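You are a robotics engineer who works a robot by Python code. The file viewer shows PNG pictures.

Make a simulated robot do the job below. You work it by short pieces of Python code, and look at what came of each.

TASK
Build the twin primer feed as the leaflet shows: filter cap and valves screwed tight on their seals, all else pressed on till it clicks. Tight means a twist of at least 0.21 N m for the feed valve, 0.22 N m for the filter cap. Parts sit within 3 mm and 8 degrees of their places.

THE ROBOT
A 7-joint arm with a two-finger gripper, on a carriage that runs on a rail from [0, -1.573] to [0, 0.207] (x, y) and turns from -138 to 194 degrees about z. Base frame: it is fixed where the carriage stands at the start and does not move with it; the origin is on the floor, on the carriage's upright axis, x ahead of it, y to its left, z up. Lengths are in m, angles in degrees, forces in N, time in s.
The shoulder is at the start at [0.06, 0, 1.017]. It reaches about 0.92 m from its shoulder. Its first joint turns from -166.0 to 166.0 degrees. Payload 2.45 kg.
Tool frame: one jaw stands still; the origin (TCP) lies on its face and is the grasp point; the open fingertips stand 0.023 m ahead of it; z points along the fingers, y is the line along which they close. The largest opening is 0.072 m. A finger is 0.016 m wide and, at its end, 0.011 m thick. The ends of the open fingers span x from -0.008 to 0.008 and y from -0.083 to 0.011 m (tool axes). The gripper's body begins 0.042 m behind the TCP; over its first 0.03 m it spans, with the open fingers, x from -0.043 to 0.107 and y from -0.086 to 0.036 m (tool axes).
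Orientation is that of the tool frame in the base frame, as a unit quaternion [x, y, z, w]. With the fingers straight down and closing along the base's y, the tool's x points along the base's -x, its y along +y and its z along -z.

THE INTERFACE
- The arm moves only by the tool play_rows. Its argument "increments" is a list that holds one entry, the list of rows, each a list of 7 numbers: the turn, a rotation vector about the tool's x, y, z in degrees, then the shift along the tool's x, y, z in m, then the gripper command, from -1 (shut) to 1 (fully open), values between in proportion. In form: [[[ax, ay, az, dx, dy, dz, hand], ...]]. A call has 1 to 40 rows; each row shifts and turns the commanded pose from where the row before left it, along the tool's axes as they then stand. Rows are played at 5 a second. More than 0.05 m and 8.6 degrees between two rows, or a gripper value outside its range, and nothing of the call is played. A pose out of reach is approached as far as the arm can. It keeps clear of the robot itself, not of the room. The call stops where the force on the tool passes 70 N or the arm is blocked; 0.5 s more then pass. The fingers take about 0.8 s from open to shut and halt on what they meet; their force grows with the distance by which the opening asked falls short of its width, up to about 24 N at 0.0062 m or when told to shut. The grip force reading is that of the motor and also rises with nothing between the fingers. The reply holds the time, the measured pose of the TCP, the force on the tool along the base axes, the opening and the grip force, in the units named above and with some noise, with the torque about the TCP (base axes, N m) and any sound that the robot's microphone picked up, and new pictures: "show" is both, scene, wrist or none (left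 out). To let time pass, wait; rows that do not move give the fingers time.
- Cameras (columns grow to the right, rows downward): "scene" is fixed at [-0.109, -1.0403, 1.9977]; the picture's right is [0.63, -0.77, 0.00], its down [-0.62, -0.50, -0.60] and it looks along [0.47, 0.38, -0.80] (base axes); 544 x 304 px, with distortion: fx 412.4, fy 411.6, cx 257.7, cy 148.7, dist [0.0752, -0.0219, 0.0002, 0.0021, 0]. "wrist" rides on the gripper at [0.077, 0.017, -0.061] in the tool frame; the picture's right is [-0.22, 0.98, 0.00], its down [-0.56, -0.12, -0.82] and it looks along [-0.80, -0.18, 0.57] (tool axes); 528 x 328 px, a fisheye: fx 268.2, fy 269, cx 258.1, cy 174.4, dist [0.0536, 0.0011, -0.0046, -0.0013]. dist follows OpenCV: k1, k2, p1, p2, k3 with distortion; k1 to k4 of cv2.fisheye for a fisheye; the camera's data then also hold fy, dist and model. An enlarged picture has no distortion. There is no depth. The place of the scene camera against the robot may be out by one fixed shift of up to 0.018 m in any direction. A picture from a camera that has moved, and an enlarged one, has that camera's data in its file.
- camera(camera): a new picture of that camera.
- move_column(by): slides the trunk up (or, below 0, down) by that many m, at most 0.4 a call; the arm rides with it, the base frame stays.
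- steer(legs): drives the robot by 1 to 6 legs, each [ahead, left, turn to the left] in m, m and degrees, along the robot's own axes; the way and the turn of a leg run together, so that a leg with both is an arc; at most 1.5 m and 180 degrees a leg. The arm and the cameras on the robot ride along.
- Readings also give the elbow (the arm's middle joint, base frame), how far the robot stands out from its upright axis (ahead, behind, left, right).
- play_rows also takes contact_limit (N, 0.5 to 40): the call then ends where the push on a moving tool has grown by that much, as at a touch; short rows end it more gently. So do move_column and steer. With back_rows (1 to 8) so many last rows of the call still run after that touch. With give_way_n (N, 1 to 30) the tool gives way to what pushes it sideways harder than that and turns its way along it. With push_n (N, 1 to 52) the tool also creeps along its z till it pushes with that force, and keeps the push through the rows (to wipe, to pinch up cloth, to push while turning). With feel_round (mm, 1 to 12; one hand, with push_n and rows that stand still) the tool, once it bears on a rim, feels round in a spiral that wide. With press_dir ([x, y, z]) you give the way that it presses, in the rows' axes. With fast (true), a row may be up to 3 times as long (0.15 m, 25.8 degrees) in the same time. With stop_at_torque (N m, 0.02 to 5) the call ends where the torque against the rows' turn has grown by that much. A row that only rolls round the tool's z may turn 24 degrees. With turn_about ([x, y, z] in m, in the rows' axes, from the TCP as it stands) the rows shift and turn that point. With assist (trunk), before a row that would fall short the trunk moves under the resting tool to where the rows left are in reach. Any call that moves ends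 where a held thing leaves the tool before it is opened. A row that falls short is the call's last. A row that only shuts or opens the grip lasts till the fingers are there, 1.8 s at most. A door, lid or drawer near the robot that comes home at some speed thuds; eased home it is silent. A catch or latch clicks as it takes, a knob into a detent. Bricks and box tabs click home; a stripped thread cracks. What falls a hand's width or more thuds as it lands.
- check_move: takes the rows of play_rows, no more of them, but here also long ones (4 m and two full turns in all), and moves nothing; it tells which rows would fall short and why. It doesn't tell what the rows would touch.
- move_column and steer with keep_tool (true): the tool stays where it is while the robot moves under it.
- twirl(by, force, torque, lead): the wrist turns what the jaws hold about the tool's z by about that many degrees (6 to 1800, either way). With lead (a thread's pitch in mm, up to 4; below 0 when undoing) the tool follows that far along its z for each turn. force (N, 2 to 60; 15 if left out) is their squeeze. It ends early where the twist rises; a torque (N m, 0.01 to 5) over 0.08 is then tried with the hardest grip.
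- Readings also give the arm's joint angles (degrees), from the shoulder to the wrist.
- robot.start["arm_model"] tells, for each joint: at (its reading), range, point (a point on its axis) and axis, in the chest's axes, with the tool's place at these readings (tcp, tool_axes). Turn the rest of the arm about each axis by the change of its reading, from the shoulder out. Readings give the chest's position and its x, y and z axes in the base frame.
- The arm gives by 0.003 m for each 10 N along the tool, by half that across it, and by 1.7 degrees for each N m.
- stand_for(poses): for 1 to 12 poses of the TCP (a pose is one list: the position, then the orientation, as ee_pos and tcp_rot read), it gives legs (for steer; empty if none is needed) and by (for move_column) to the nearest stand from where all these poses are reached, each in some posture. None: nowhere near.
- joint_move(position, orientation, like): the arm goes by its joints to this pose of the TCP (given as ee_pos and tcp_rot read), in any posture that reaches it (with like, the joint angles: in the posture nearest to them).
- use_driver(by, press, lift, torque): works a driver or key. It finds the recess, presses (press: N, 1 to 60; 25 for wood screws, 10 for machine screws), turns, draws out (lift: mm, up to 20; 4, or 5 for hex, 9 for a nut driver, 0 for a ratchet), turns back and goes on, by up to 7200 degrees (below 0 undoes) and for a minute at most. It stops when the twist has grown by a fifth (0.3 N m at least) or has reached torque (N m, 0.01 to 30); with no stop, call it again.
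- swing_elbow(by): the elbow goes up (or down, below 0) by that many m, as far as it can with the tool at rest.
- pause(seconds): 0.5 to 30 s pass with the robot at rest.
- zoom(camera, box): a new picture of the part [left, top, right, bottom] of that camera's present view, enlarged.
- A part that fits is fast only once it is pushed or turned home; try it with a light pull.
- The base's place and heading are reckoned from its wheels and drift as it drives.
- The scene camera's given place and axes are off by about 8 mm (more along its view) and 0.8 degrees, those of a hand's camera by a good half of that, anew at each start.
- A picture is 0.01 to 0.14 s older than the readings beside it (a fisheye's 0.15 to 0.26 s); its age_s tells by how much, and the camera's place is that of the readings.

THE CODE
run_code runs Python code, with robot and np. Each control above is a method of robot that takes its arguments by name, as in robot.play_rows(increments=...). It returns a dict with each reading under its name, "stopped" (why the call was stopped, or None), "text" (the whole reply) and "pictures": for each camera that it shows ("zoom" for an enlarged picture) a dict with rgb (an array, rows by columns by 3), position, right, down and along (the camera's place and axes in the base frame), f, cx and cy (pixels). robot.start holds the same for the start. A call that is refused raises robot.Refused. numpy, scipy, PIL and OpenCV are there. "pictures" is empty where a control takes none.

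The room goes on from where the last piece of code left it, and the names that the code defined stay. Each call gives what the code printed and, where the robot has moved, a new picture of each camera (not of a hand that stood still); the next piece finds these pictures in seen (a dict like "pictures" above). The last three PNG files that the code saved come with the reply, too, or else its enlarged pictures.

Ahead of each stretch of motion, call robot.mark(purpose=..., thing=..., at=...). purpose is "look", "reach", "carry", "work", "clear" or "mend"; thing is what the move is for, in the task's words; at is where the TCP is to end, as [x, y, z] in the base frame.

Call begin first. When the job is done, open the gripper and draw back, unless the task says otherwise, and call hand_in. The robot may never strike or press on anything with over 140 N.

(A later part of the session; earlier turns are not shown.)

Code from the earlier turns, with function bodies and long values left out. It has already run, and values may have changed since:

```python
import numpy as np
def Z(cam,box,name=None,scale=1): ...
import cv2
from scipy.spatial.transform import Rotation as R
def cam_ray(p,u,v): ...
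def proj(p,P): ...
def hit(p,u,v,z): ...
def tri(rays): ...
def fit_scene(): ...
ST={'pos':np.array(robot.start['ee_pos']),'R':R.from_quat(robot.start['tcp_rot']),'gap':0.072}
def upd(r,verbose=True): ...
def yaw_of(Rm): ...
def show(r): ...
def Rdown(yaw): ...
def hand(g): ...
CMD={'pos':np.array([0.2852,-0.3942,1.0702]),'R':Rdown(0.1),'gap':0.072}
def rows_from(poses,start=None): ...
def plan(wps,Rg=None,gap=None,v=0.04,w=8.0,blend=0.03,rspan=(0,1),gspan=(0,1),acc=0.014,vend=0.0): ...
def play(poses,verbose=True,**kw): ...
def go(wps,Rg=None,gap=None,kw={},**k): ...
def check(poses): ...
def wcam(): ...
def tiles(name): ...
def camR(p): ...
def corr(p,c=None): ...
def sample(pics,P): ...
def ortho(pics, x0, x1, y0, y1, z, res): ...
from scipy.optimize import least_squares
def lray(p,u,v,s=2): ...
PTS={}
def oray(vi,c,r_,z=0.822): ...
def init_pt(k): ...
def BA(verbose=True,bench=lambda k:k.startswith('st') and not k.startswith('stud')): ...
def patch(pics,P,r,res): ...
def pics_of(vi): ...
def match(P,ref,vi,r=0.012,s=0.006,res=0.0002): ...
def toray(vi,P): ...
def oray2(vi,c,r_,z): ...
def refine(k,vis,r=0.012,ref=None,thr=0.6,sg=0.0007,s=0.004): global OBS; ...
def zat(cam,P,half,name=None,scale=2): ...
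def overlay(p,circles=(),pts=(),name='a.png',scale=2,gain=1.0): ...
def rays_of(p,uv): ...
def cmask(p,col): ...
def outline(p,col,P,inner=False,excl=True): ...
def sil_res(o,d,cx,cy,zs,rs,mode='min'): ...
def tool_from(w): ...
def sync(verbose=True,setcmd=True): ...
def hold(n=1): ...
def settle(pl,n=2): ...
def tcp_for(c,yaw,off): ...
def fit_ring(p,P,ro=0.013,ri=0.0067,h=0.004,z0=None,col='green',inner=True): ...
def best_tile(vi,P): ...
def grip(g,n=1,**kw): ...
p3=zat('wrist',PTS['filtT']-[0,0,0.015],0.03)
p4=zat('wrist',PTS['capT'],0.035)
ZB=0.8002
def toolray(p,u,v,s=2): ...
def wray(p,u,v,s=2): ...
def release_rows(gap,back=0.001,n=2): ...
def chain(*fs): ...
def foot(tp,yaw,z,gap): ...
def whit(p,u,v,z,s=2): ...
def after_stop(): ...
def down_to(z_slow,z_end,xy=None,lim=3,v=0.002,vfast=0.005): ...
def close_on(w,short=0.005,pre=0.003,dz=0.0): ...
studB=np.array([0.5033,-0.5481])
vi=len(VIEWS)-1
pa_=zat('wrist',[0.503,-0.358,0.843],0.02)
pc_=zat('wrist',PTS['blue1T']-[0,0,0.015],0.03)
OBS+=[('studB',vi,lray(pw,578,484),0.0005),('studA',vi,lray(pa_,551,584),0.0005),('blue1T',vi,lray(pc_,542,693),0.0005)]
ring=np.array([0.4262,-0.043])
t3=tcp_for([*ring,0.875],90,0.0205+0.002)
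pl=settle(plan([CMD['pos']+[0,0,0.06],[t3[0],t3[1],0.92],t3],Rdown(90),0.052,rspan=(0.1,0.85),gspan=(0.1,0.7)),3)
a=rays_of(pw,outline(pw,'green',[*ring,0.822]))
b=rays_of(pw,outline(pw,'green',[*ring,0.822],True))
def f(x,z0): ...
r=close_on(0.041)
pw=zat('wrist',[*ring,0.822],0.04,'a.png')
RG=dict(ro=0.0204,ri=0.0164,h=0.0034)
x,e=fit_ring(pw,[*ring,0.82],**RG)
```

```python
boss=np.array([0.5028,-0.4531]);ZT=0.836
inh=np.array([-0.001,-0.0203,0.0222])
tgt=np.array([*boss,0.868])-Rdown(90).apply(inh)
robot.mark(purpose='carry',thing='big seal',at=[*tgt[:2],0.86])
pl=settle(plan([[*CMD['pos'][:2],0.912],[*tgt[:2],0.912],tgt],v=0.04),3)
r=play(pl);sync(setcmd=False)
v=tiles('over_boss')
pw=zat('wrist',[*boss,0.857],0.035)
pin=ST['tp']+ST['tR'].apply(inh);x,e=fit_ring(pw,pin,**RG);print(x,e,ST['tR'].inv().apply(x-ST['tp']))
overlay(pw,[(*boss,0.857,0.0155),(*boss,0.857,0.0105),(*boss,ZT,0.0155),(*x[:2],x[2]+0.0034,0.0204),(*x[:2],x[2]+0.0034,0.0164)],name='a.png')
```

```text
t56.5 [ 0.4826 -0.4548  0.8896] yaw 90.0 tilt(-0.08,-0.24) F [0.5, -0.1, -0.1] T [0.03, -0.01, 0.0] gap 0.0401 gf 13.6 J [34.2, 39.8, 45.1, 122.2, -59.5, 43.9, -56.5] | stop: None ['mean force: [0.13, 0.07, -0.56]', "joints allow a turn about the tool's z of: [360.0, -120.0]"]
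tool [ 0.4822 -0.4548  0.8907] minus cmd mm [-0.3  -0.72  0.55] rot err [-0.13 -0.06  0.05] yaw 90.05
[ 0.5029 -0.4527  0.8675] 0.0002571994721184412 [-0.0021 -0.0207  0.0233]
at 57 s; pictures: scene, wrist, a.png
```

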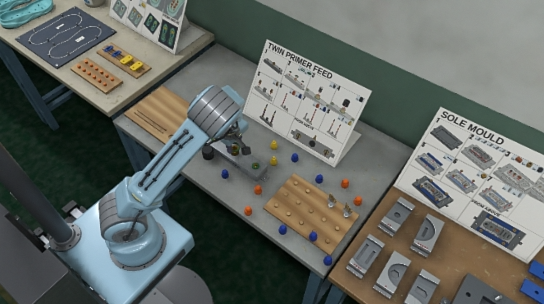

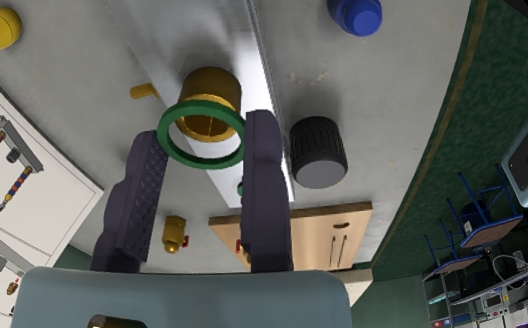

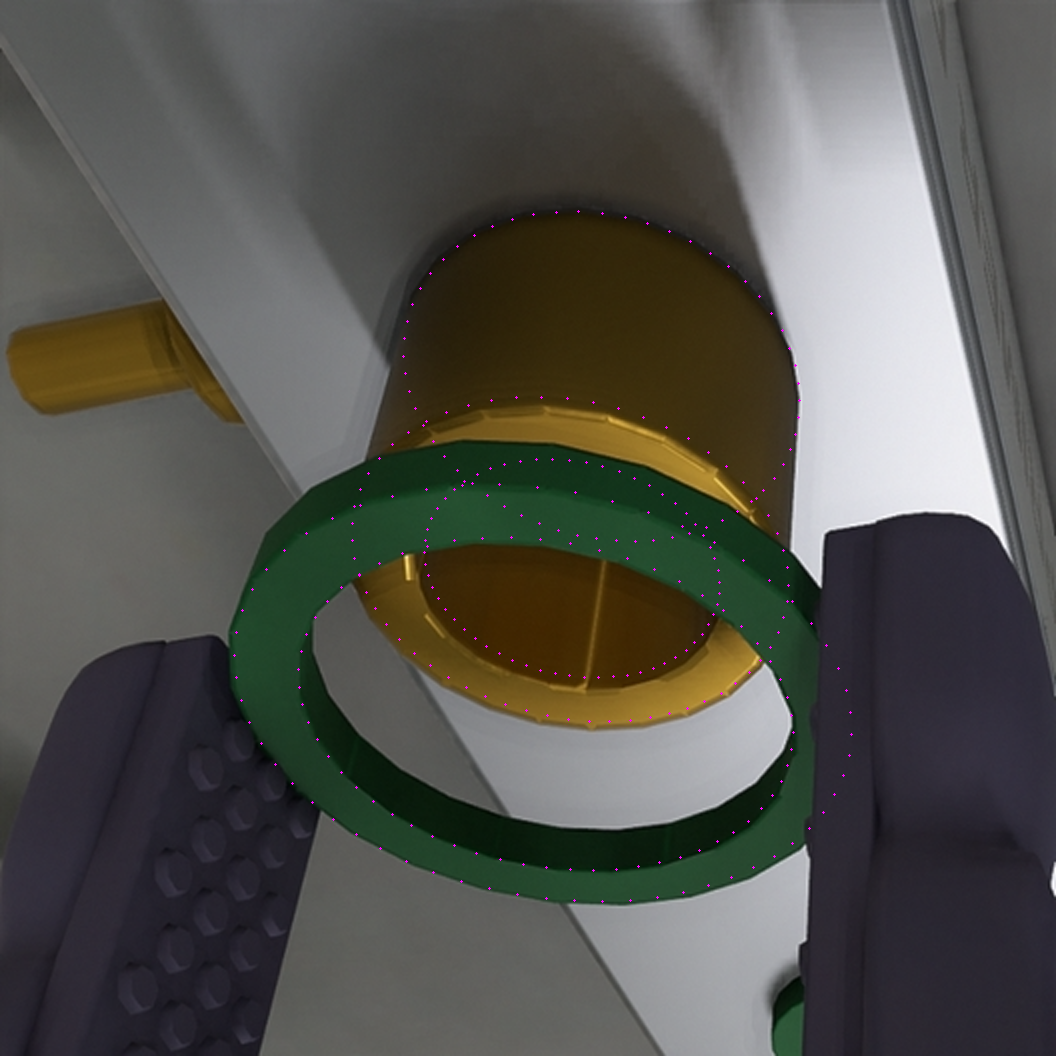

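```python
r=down_to(0.883,0.855,CMD['pos'][:2]+[0.0002,0.0002],lim=3,v=0.0025)
r=robot.pause(seconds=0.5);upd(r);sync(setcmd=False)
pw=zat('wrist',[*boss,0.845],0.04,'a.png')
```

```text
t58.0 [ 0.4828 -0.4549  0.8799] yaw 90.0 tilt(-0.08,-0.24) F [0.0, 0.1, -0.9] T [0.0, 0.02, 0.03] gap 0.0401 gf 13.7 J [33.4, 40.7, 43.7, 122.6, -60.5, 42.5, -55.0] | stop: stopped in row 5: the force on the tool changed by as much as was asked; the commanded pose now lies on the row's line, as far along as the tool got ["joints allow a turn about the tool's z of: [360.0, -120.0]", "stopped in row 5: the force on the tool changed by as much as was asked; the commanded pose now lies on the row's line, as far along as the tool got"]
t58.5 [ 0.4827 -0.4549  0.88  ] yaw 90.0 tilt(-0.08,-0.24) F [0.3, 0.0, -0.7] T [-0.03, 0.01, -0.03] gap 0.0401 gf 14.3 J [33.4, 40.7, 43.7, 122.6, -60.5, 42.5, -55.0] | stop: None ['mean force: [-0.13, 0.1, -0.26]']
tool [ 0.4812 -0.4547  0.8806] minus cmd mm [-1.46 -0.76  0.4 ] rot err [-0.09  0.    0.12] yaw 90.12
at 58 s; pictures: scene, wrist, a.png
```

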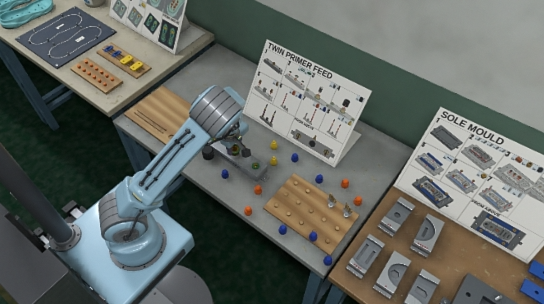

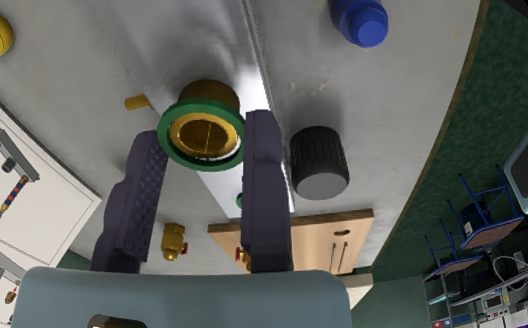

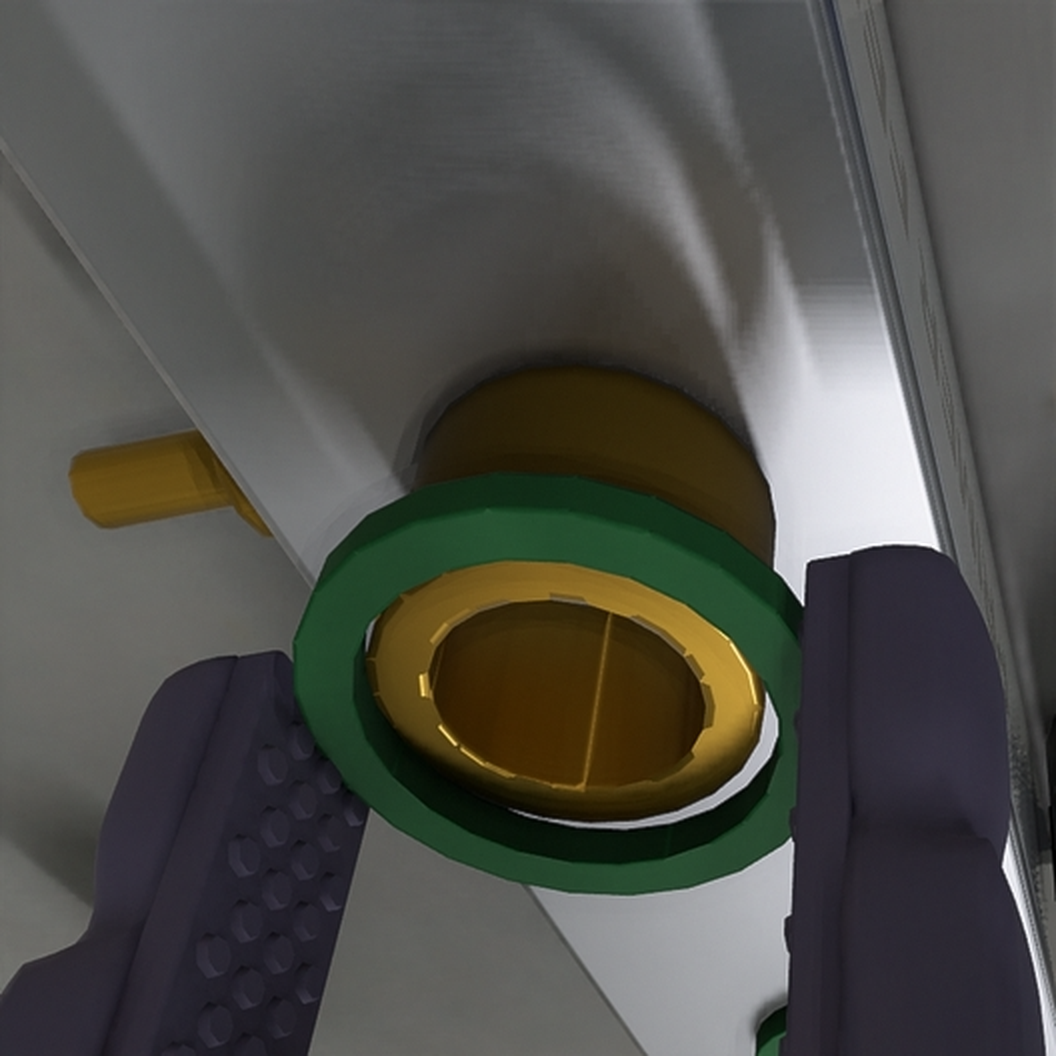

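```python
r=play([(CMD['pos']+[0.0007,-0.0005,0.0002],CMD['R'],CMD['gap'])],verbose=False)
r=down_to(0.89,0.855,lim=3,v=0.0025)
r=robot.pause(seconds=0.5);upd(r);sync(setcmd=False)
pw=zat('wrist',[*boss,0.845],0.04,'a.png')
```

```text
t59.9 [ 0.4838 -0.4551  0.8781] yaw 90.0 tilt(-0.08,-0.24) F [-0.6, 0.6, -0.5] T [0.0, 0.02, 0.03] gap 0.0401 gf 13.6 J [33.3, 40.8, 43.5, 122.4, -60.6, 42.4, -55.1] | stop: stopped in row 3: the force on the tool changed by as much as was asked; the commanded pose now lies on the row's line, as far along as the tool got ["joints allow a turn about the tool's z of: [360.0, -120.0]", "stopped in row 3: the force on the tool changed by as much as was asked; the commanded pose now lies on the row's line, as far along as the tool got"]
t60.4 [ 0.4837 -0.4551  0.8782] yaw 90.0 tilt(-0.08,-0.24) F [-0.9, -0.5, -0.2] T [-0.04, 0.0, 0.01] gap 0.0401 gf 14.5 J [33.3, 40.8, 43.5, 122.4, -60.6, 42.4, -55.1] | stop: None ['mean force: [-0.04, -0.18, -0.6]']
tool [ 0.4824 -0.4556  0.8803] minus cmd mm [-1.03 -1.18  1.1 ] rot err [-0.17 -0.07  0.  ] yaw 90.00
at 60 s; pictures: scene, wrist, a.png
```

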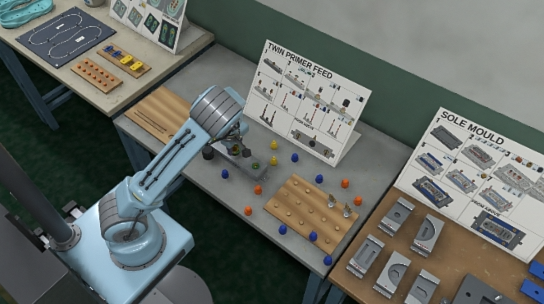

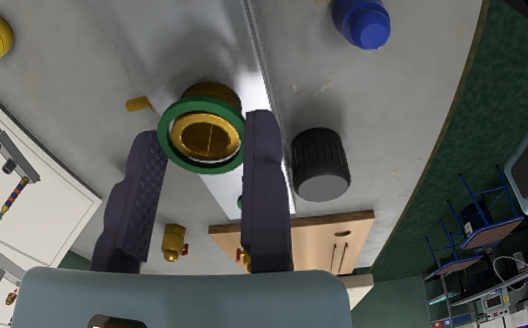

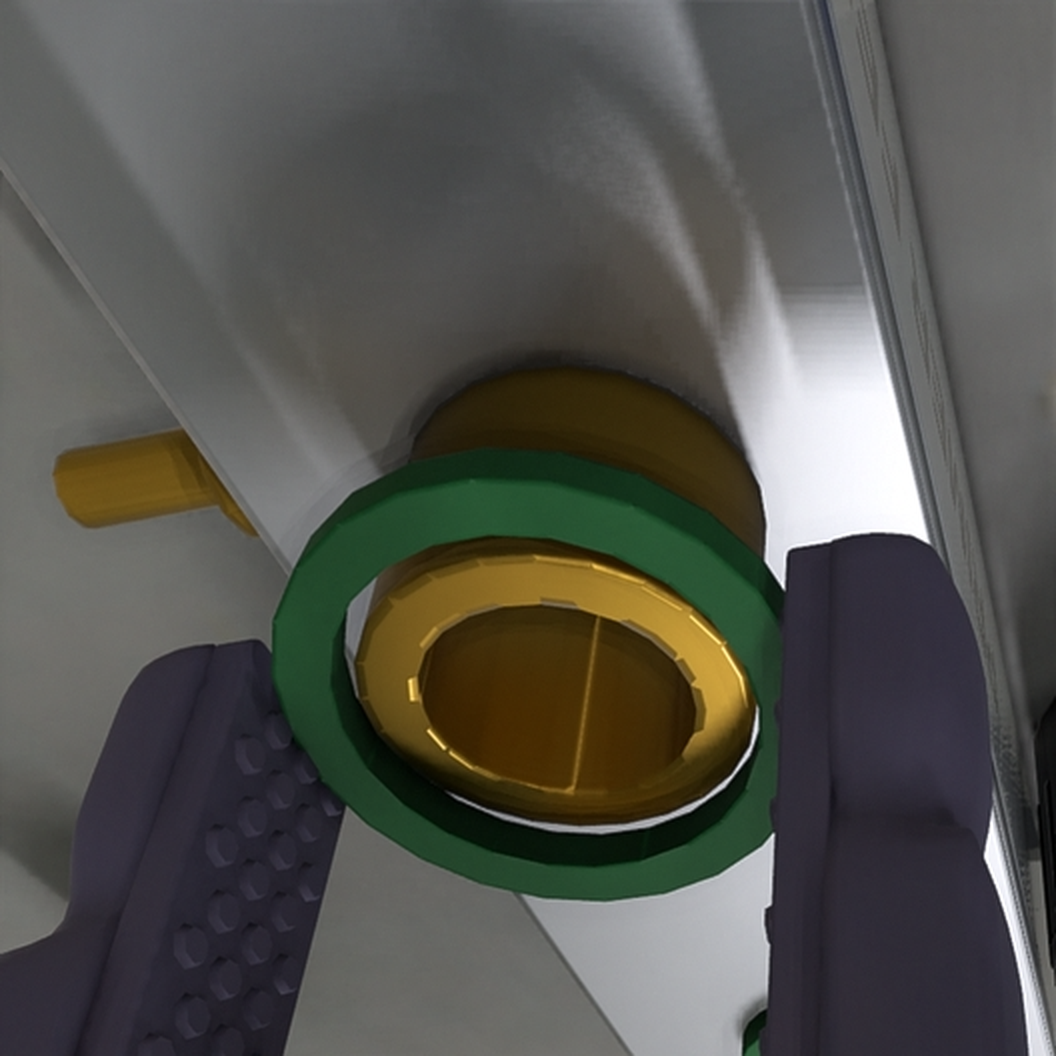

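```python
def fit_ring5(p,P,ro=0.0205,ri=0.0165,h=0.0035):
    o,a=rays_of(p,outline(p,'green',P));_,b=rays_of(p,outline(p,'green',P,True))
    def f(x):
        Rm=R.from_rotvec([x[3],x[4],0]).inv();oo=Rm.apply(o-x[:3]);zs=np.linspace(0,h,5)
        return np.r_[sil_res(oo,Rm.apply(a),0,0,zs,np.full(5,ro)),sil_res(oo,Rm.apply(b),0,0,zs,np.full(5,ri),'max')]
    s=least_squares(f,np.r_[P,0,0],loss='cauchy',f_scale=0.00015,x_scale=[0.001]*3+[0.05]*2);return s.x[:3],np.degrees(s.x[3:]),np.median(np.abs(s.fun))
for ro,ri in ((0.0205,0.0165),(0.0204,0.0163),(0.0202,0.0162)): print(fit_ring5(pw,[*boss,0.858],ro,ri))
rim=[(359,680),(371,622),(420,577),(490,556),(560,555),(640,578),(700,625),(742,680),(752,725),(725,775),(660,813),(590,825),(500,808),(420,770),(375,722)]
base=[(415,445),(440,408),(500,376),(565,367),(640,382),(705,420),(750,475)]
def fit_boss(p,rim,base,H=0.022):
    o,a=rays_of(p,(np.array(rim)+.5)/2-.5);_,b=rays_of(p,(np.array(base)+.5)/2-.5)
    out=[]
    for z in (0.835,0.836,0.837):
        f=lambda x:np.r_[sil_res(o,a,x[0],x[1],np.array([z+x[3]]),np.array([x[2]])),sil_res(o,b,x[0],x[1],np.array([z]),np.array([x[2]]))]
        s=least_squares(f,[*boss,0.0155,H],x_scale=0.001);print(z,s.x,np.std(s.fun))
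fit_boss(pw,rim,base)
print(ST['tp'])
pz=zat('scene',[*boss,0.858],0.03,'a.png')
```

```text
(array([ 0.5025, -0.4546,  0.8617]), array([187.4705,  -0.2252]), np.float64(0.00013503588996912654))
(array([ 0.5022, -0.4547,  0.8588]), array([7.5537, 0.0142]), np.float64(0.00010507718895717139))
(array([ 0.5019, -0.4553,  0.8594]), array([7.5249, 0.0147]), np.float64(0.00011126103995868532))
0.835 [ 0.5036 -0.4514  0.0155  0.0222] 0.00017923903668064584
0.836 [ 0.5032 -0.4522  0.0154  0.022 ] 0.00017750635120215448
0.837 [ 0.5028 -0.4529  0.0152  0.0217] 0.0001757736657241327
[ 0.4824 -0.4556  0.8803]
at 60 s; pictures: a.png
```

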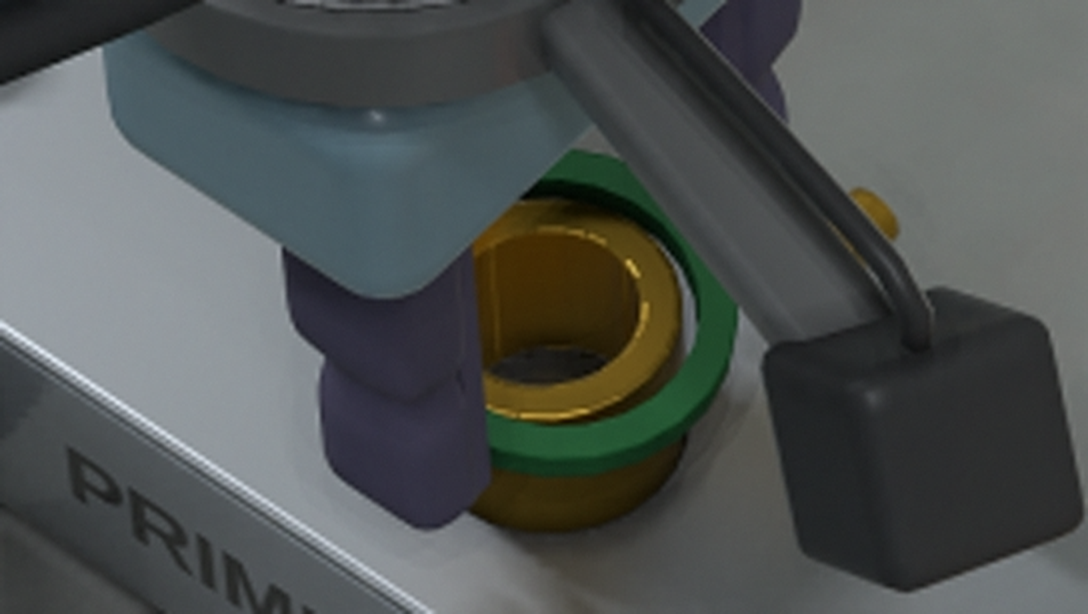

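```python
r=play([(CMD['pos']+[0.0,0.0016,0.0003],CMD['R'],CMD['gap'])],verbose=False)
r=down_to(0.89,0.856,lim=3,v=0.0025)
r=robot.pause(seconds=0.5);upd(r);sync(setcmd=False)
pw=zat('wrist',[*boss,0.845],0.04,'a.png');pz=zat('scene',[*boss,0.848],0.03,'b.png')
```

```text
t63.6 [ 0.4837 -0.4537  0.8591] yaw 90.0 tilt(-0.08,-0.24) F [0.0, 0.6, 1.3] T [-0.01, -0.01, -0.02] gap 0.0401 gf 13.8 J [31.1, 42.7, 40.8, 122.7, -62.8, 39.7, -51.6] | stop: stopped in row 10: the force on the tool changed by as much as was asked; the commanded pose now lies on the row's line, as far along as the tool got ["joints allow a turn about the tool's z of: [360.0, -120.0]", "stopped in row 10: the force on the tool changed by as much as was asked; the commanded pose now lies on the row's line, as far along as the tool got"]
t64.2 [ 0.4837 -0.4537  0.8591] yaw 90.0 tilt(-0.08,-0.24) F [-0.4, -0.3, 0.2] T [0.01, 0.03, 0.0] gap 0.0401 gf 13.7 J [31.1, 42.7, 40.8, 122.7, -62.8, 39.7, -51.6] | stop: None ['mean force: [0.46, -0.17, 0.82]']
tool [ 0.4836 -0.4532  0.8593] minus cmd mm [ 0.23 -0.43  0.11] rot err [-0.02 -0.11 -0.01] yaw 89.99
at 64 s; pictures: scene, wrist, a.png, b.png
```

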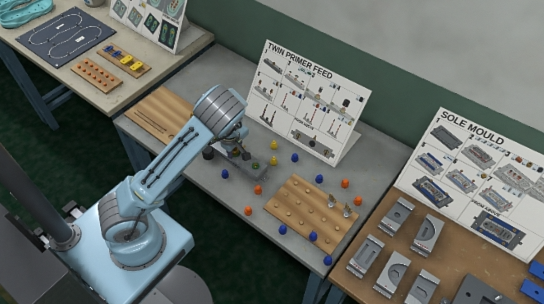

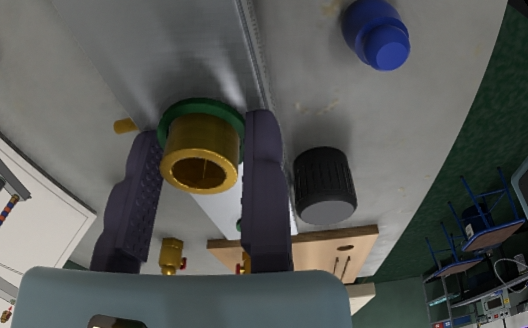

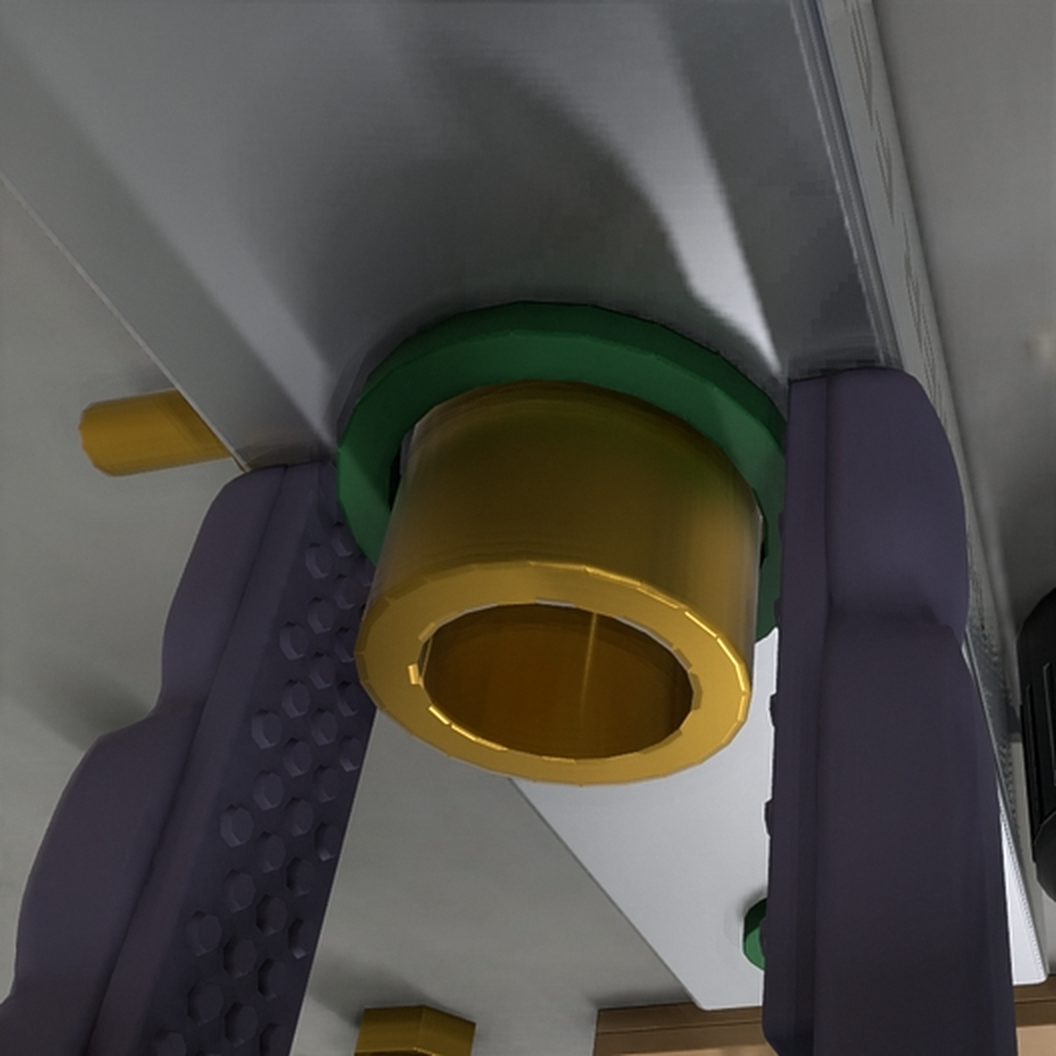

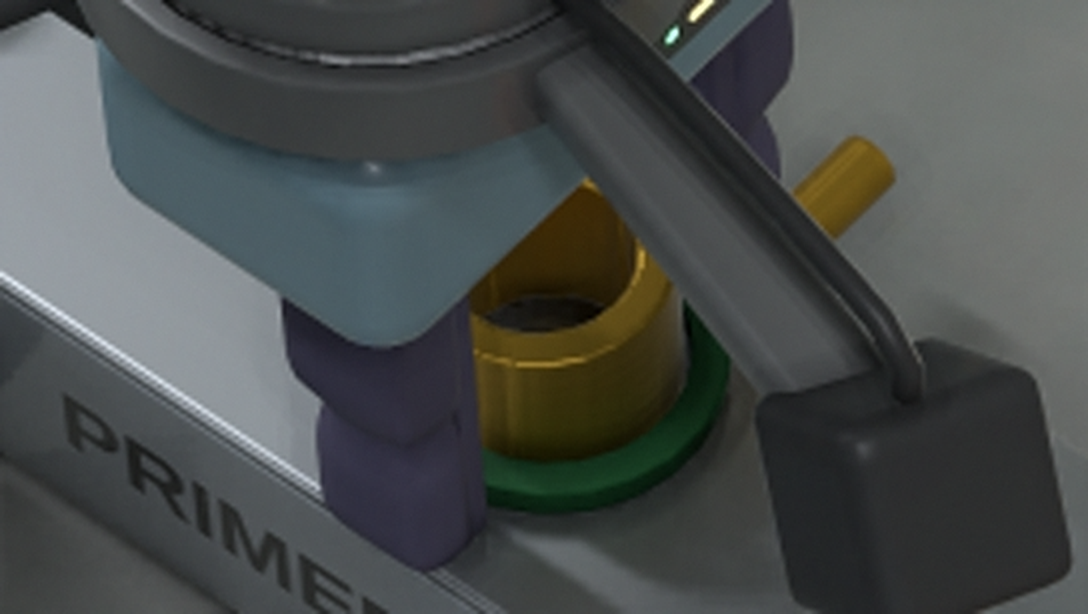

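```python
OBS.append(('filtT',3,lray(p3,484,712),0.001));OBS.append(('capT',3,lray(p4,467,490),0.001))
BA(False);print({k:PTS[k] for k in ('filtT','capT','studA','studB','v1T','v2T','blue1T')})
robot.mark(purpose='clear',thing='big seal',at=[*CMD['pos'][:2],0.90])
r=play(release_rows(0.050),verbose=False)
filt=PTS['filtT'][:2].copy();t4=tcp_for([*filt,0.885],0,0.010+0.002)
robot.mark(purpose='reach',thing='filter',at=[*t4[:2],0.8485])
pl=settle(plan([CMD['pos']+[0,0,0.055],[t4[0],t4[1],0.915],t4],Rdown(0),0.032,rspan=(0.18,0.95),gspan=(0.25,0.8)),3)
r=play(pl);sync(setcmd=False)
v=tiles('over_filter')
pw=zat('wrist',[*filt,0.82],0.03)
overlay(pw,[(*filt,0.834,0.010),(*filt,ZB,0.010)],name='a.png')
pz=zat('scene',[*boss,0.848],0.03,'b.png')
```

```text
{'filtT': array([ 0.6189, -0.3532,  0.8334]), 'capT': array([ 0.45  , -0.3718,  0.8393]), 'studA': array([ 0.5026, -0.3584,  0.8494]), 'studB': array([ 0.5023, -0.5481,  0.8488]), 'v1T': array([ 0.5336, -0.2234,  0.8574]), 'v2T': array([ 0.6362, -0.2453,  0.8448]), 'blue1T': array([ 0.423 , -0.4758,  0.8326])}
t69.2 [ 0.6189 -0.344   0.8858] yaw 0.1 tilt(0.11,0.00) F [0.1, 0.2, 0.3] T [0.02, 0.01, -0.01] gap 0.0321 gf 0.1 J [4.9, 48.2, 25.4, 90.8, -40.3, 54.6, 16.5] | stop: None ['mean force: [-0.02, 0.05, -0.43]', "joints allow a turn about the tool's z of: [280.0, -200.0]"]
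tool [ 0.6195 -0.3424  0.8849] minus cmd mm [ 0.65 -1.15 -0.1 ] rot err [ 0.01 -0.23 -0.08] yaw -0.08
at 69 s; pictures: scene, wrist, a.png, b.png
```

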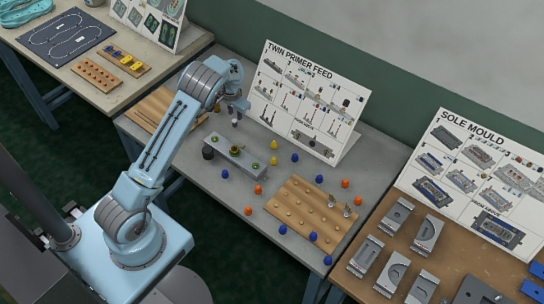

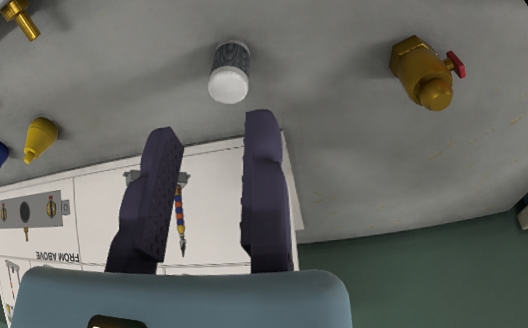

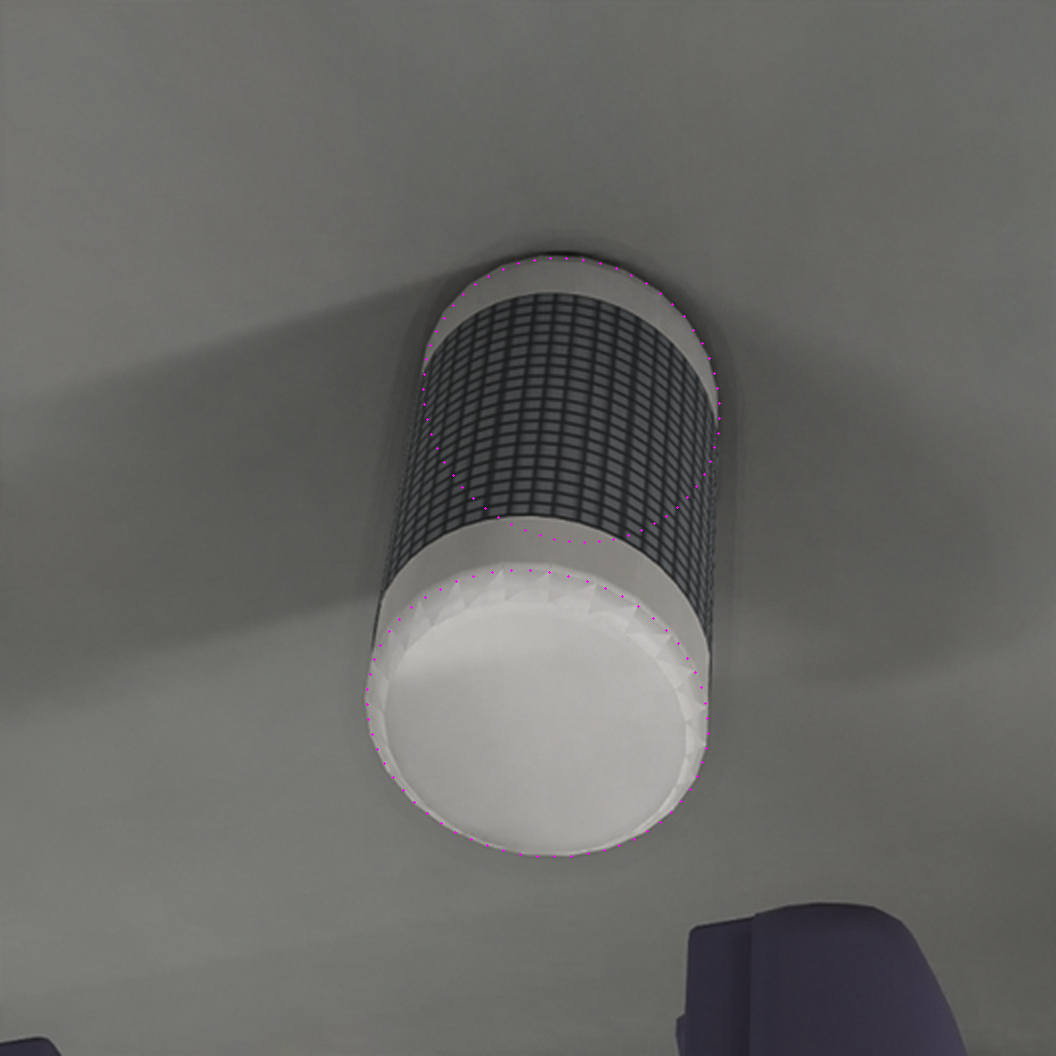

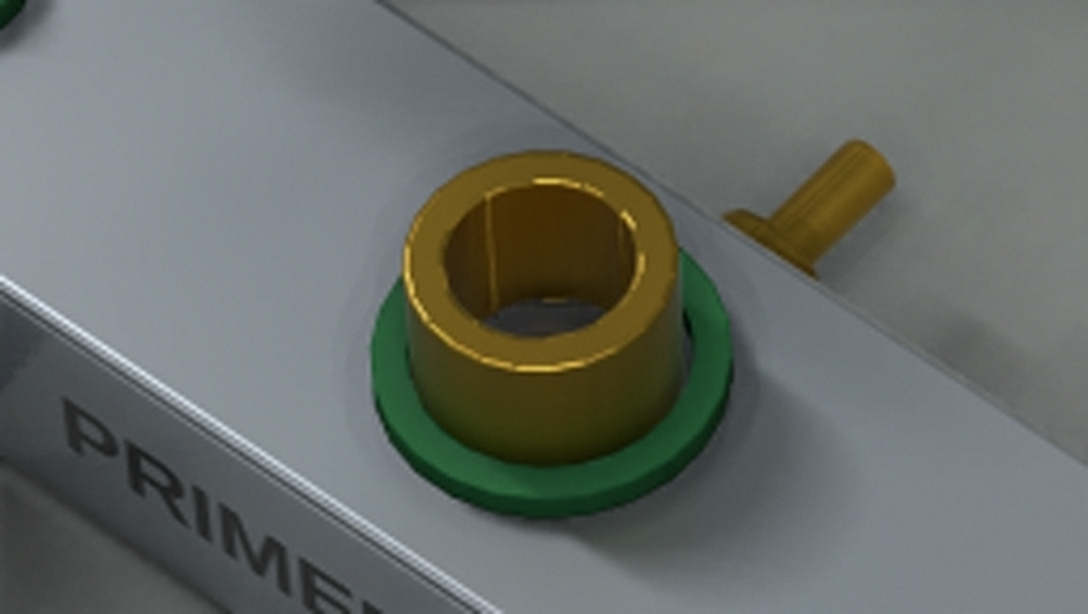

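```python
CMD['pos']=CMD['pos']+[0,-0.0011,0]
robot.mark(purpose='reach',thing='filter',at=[0.619,-0.341,0.8485])
r=go([[CMD['pos'][0]-0.0004,CMD['pos'][1]+0.001,0.865],[CMD['pos'][0]-0.0004,CMD['pos'][1]+0.001,0.8485]],v=0.012,acc=0.005)
r=close_on(0.020,short=0.007);sync(setcmd=False)
pf=zat('wrist',[*filt,0.82],0.03)
c=ST['tp']+ST['tR'].apply([0,-0.0098,0])
overlay(pf,[(*c[:2],0.834,0.010),(*c[:2],ZB,0.010)],name='a.png')
```

```text
t70.7 [ 0.6193 -0.3411  0.8492] yaw 0.1 tilt(0.11,0.00) F [0.7, -0.3, 0.7] T [0.01, 0.01, 0.0] gap 0.0321 gf 0.1 J [4.5, 51.7, 24.9, 91.2, -41.9, 50.5, 20.0] | stop: None ["joints allow a turn about the tool's z of: [280.0, -200.0]"]
t71.8 [ 0.6193 -0.341   0.8491] yaw 0.1 tilt(0.11,0.00) F [-0.6, 0.2, -0.4] T [0.0, 0.02, -0.01] gap 0.0183 gf 23.5 J [4.5, 51.7, 24.9, 91.2, -41.9, 50.4, 20.0] | stop: None ['mean force: [-0.1, 0.0, -0.18]', "joints allow a turn about the tool's z of: [280.0, -200.0]"]
tool [ 0.6189 -0.3407  0.8492] minus cmd mm [0.43 0.67 0.71] rot err [ 0.07 -0.17  0.04] yaw 0.04
at 72 s; pictures: scene, wrist, a.png
```

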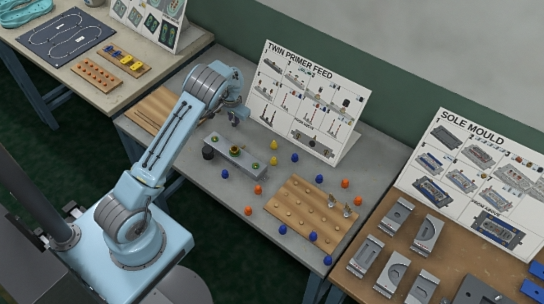

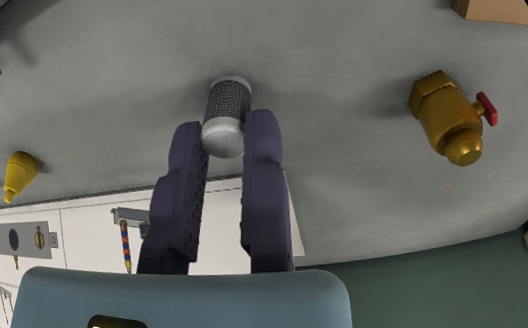

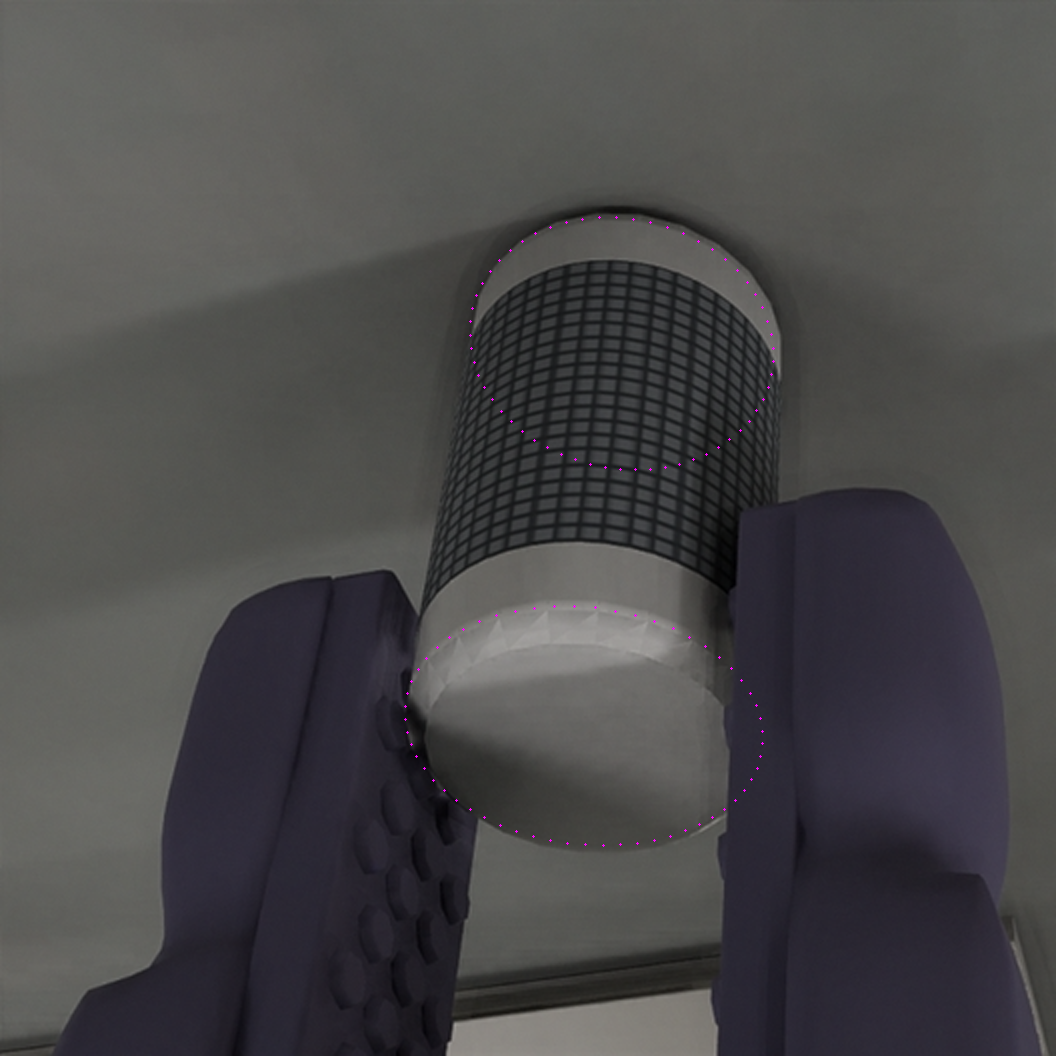

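```python
boss=np.array([0.5032,-0.4528]);studA=np.array([0.5030,-0.3578]);studB=np.array([0.5034,-0.5478])
inh=np.array([0.0001,-0.0096,0.049])
tgt=np.array([*boss,0.865])-Rdown(0).apply(inh)
robot.mark(purpose='carry',thing='filter',at=[*tgt[:2],0.885])
pl=settle(plan([[*CMD['pos'][:2],0.93],[*tgt[:2],0.935],tgt],v=0.03),3)
r=play(pl);sync(setcmd=False)
def rel(P):
    """a point given in the frame of the averaged readings, moved into the frame of this wrist picture"""
    return np.array(P,float)+(ST['tp']-ST['pos'])/2
pw=zat('wrist',[*boss,0.865],0.035)
c=ST['tp']+ST['tR'].apply(inh);print(c,rel([*boss,0.858]))
b=rel([*boss,0.858])
overlay(pw,[(*c,0.010),(*b,0.0153),(*b,0.0105),(*b[:2],b[2]-0.0185,0.0153)],name='a.png')
ps_=zat('scene',[*boss,0.865],0.035);c2=(ST['tp']+ST['pos'])/2+ST['tR'].apply(inh)
overlay(ps_,[(*c2,0.010),(*boss,0.858,0.0153),(*boss,0.858,0.0105)],name='b.png')
```

```text
t74.5 [ 0.5045 -0.4433  0.9143] yaw 0.0 tilt(-0.11,-0.23) F [0.3, -0.8, 0.1] T [-0.04, -0.01, -0.01] gap 0.0183 gf 23.8 J [20.3, 33.2, 28.0, 117.4, -37.0, 41.4, 15.0] | stop: None ['mean force: [0.13, -0.09, -0.47]', "joints allow a turn about the tool's z of: [310.0, -210.0]"]
tool [ 0.5058 -0.4431  0.9148] minus cmd mm [2.5  0.14 0.77] rot err [-0.14 -0.02 -0.08] yaw -0.08
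[ 0.5057 -0.4528  0.8658] [ 0.5038 -0.4527  0.8582]
at 75 s; pictures: scene, wrist, a.png, b.png
```

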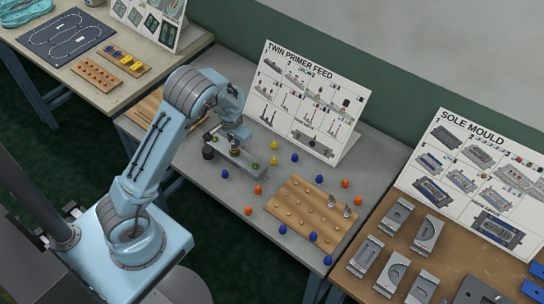

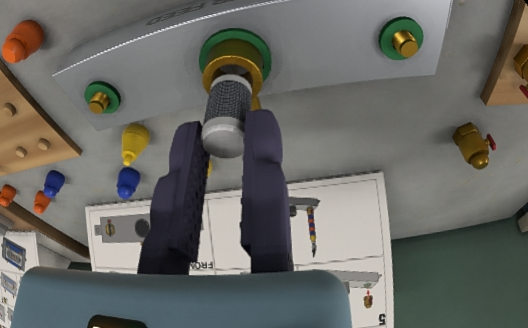

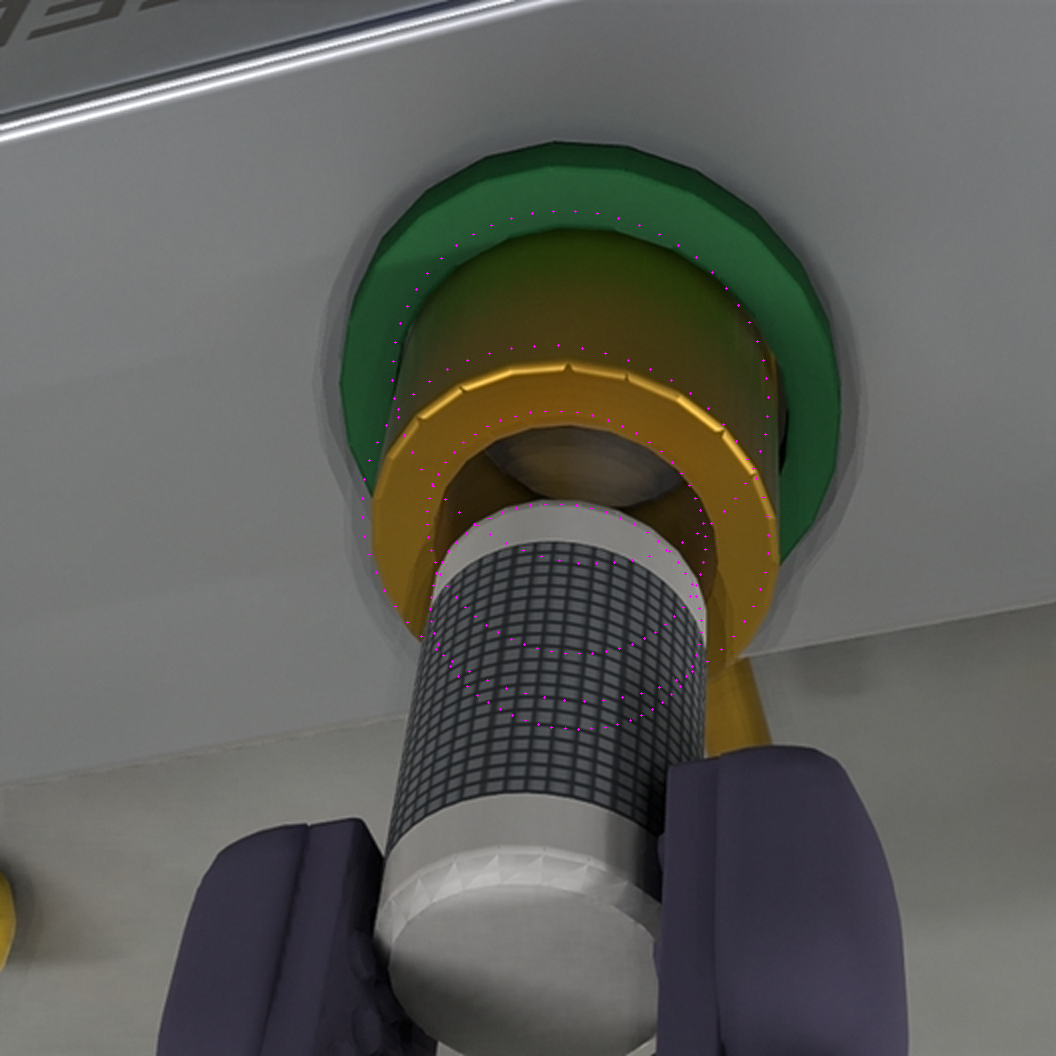

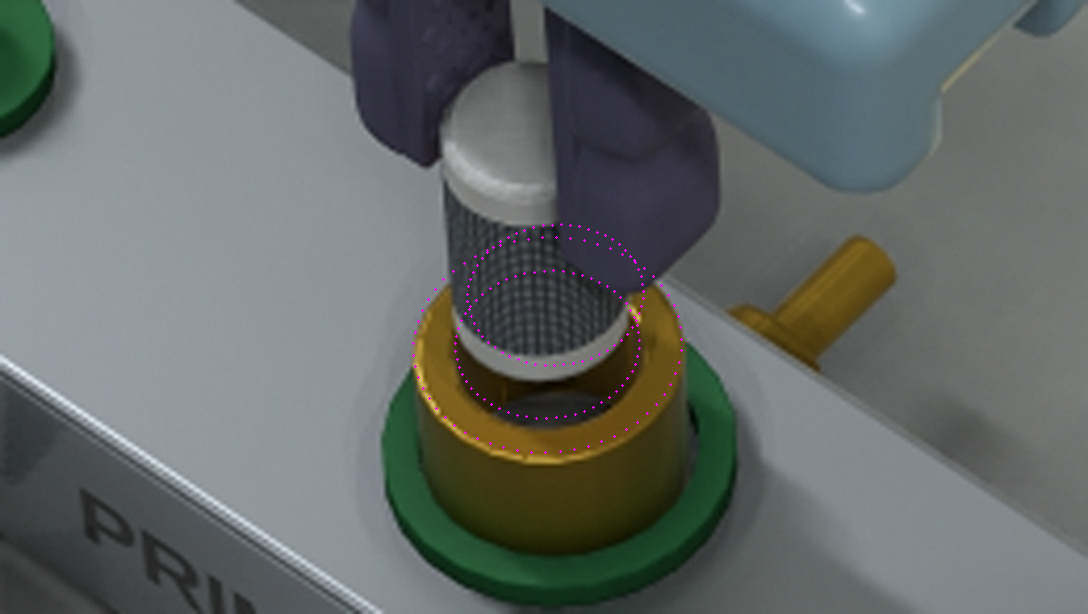

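```python
def flat_face(p,P,tol=7):
    im=cv2.GaussianBlur(p['rgb'],(0,0),1.2);u,v=proj(corr(p),np.array(P,float))[0]
    m=np.zeros((im.shape[0]+2,im.shape[1]+2),np.uint8)
    cv2.floodFill(im.copy(),m,(int(u),int(v)),0,(tol,)*3,(tol,)*3,cv2.FLOODFILL_MASK_ONLY|cv2.FLOODFILL_FIXED_RANGE|(1<<8))
    cs,_=cv2.findContours(m[1:-1,1:-1],cv2.RETR_EXTERNAL,cv2.CHAIN_APPROX_NONE);c=max(cs,key=len)
    o,d=rays_of(p,c[:,0,:].astype(float));Q=o+d*((P[2]-o[2])/d[:,2:3])
    s=least_squares(lambda x:np.hypot(Q[:,0]-x[0],Q[:,1]-x[1])-x[2],[P[0],P[1],0.005],loss='cauchy',f_scale=0.0002,x_scale=0.001)
    return np.array([s.x[0],s.x[1],P[2]]),s.x[2],np.median(np.abs(s.fun))
def block_fix(names='ac'):
    rays=[]
    for P,n in (([*studA,0.849],'A'),([*studB,0.849],'B')):
        p=zat('wrist',rel(P),0.015);Q,rad,e=flat_face(p,rel(P),10);print(n,Q,rad,e)
        o=corr(p)['position'];d=(Q-o)/np.linalg.norm(Q-o);rays.append((np.array(P),-d))
    X,e=tri(rays);print('true camera minus given',np.round((X-o)*1000,2),e);return X-o
dd=block_fix()
tp=ST['tp']+dd;print('tool',tp,'filter',tp+ST['tR'].apply(inh))
b=np.array([*boss,0.858])-dd
overlay(pw,[(*c,0.010),(*b,0.0153),(*b,0.0105),(*b[:2],b[2]-0.0185,0.0153)],name='a.png')
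```

```text
A [ 0.5056 -0.3568  0.8492] 0.004811414072574306 3.2850756298135296e-05
B [ 0.505  -0.5479  0.8492] 0.0047673748913556685 3.8967041233723895e-05
true camera minus given [-1.64 -0.5  -0.99] [np.float64(0.00039485611747252884), np.float64(0.0003948561174724055)]
tool [ 0.5042 -0.4436  0.9138] filter [ 0.5041 -0.4533  0.8648]
at 75 s; pictures: a.png
```

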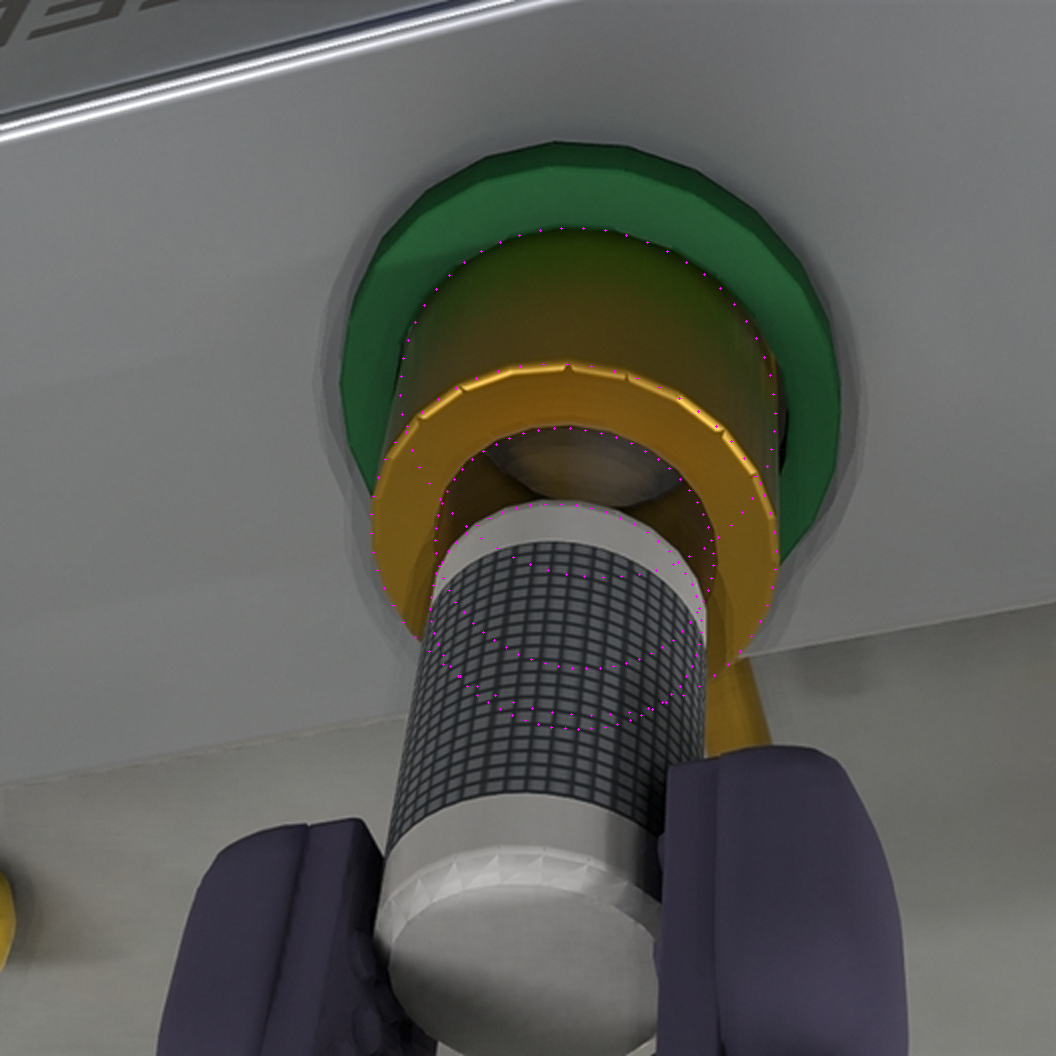

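```python
r=down_to(0.910,0.881,CMD['pos'][:2]+[-0.0002,0.0002],lim=3,v=0.0025)
sync(setcmd=False)
pw=zat('wrist',[*boss,0.858],0.035,'a.png');ps_=zat('scene',[*boss,0.86],0.035,'b.png')
```

```text
t76.0 [ 0.5043 -0.4428  0.9048] yaw 0.0 tilt(-0.11,-0.23) F [0.6, -0.2, -1.0] T [-0.03, -0.04, -0.01] gap 0.0183 gf 24.1 J [19.6, 34.0, 27.2, 117.7, -37.4, 40.0, 16.1] | stop: stopped in row 5: the force on the tool changed by as much as was asked; the commanded pose now lies on the row's line, as far along as the tool got ["joints allow a turn about the tool's z of: [310.0, -210.0]", "stopped in row 5: the force on the tool changed by as much as was asked; the commanded pose now lies on the row's line, as far along as the tool got"]
tool [ 0.5039 -0.4438  0.9057] minus cmd mm [ 0.79 -0.77  0.43] rot err [-0.21  0.   -0.04] yaw -0.04
at 76 s; pictures: scene, wrist, a.png, b.png
```

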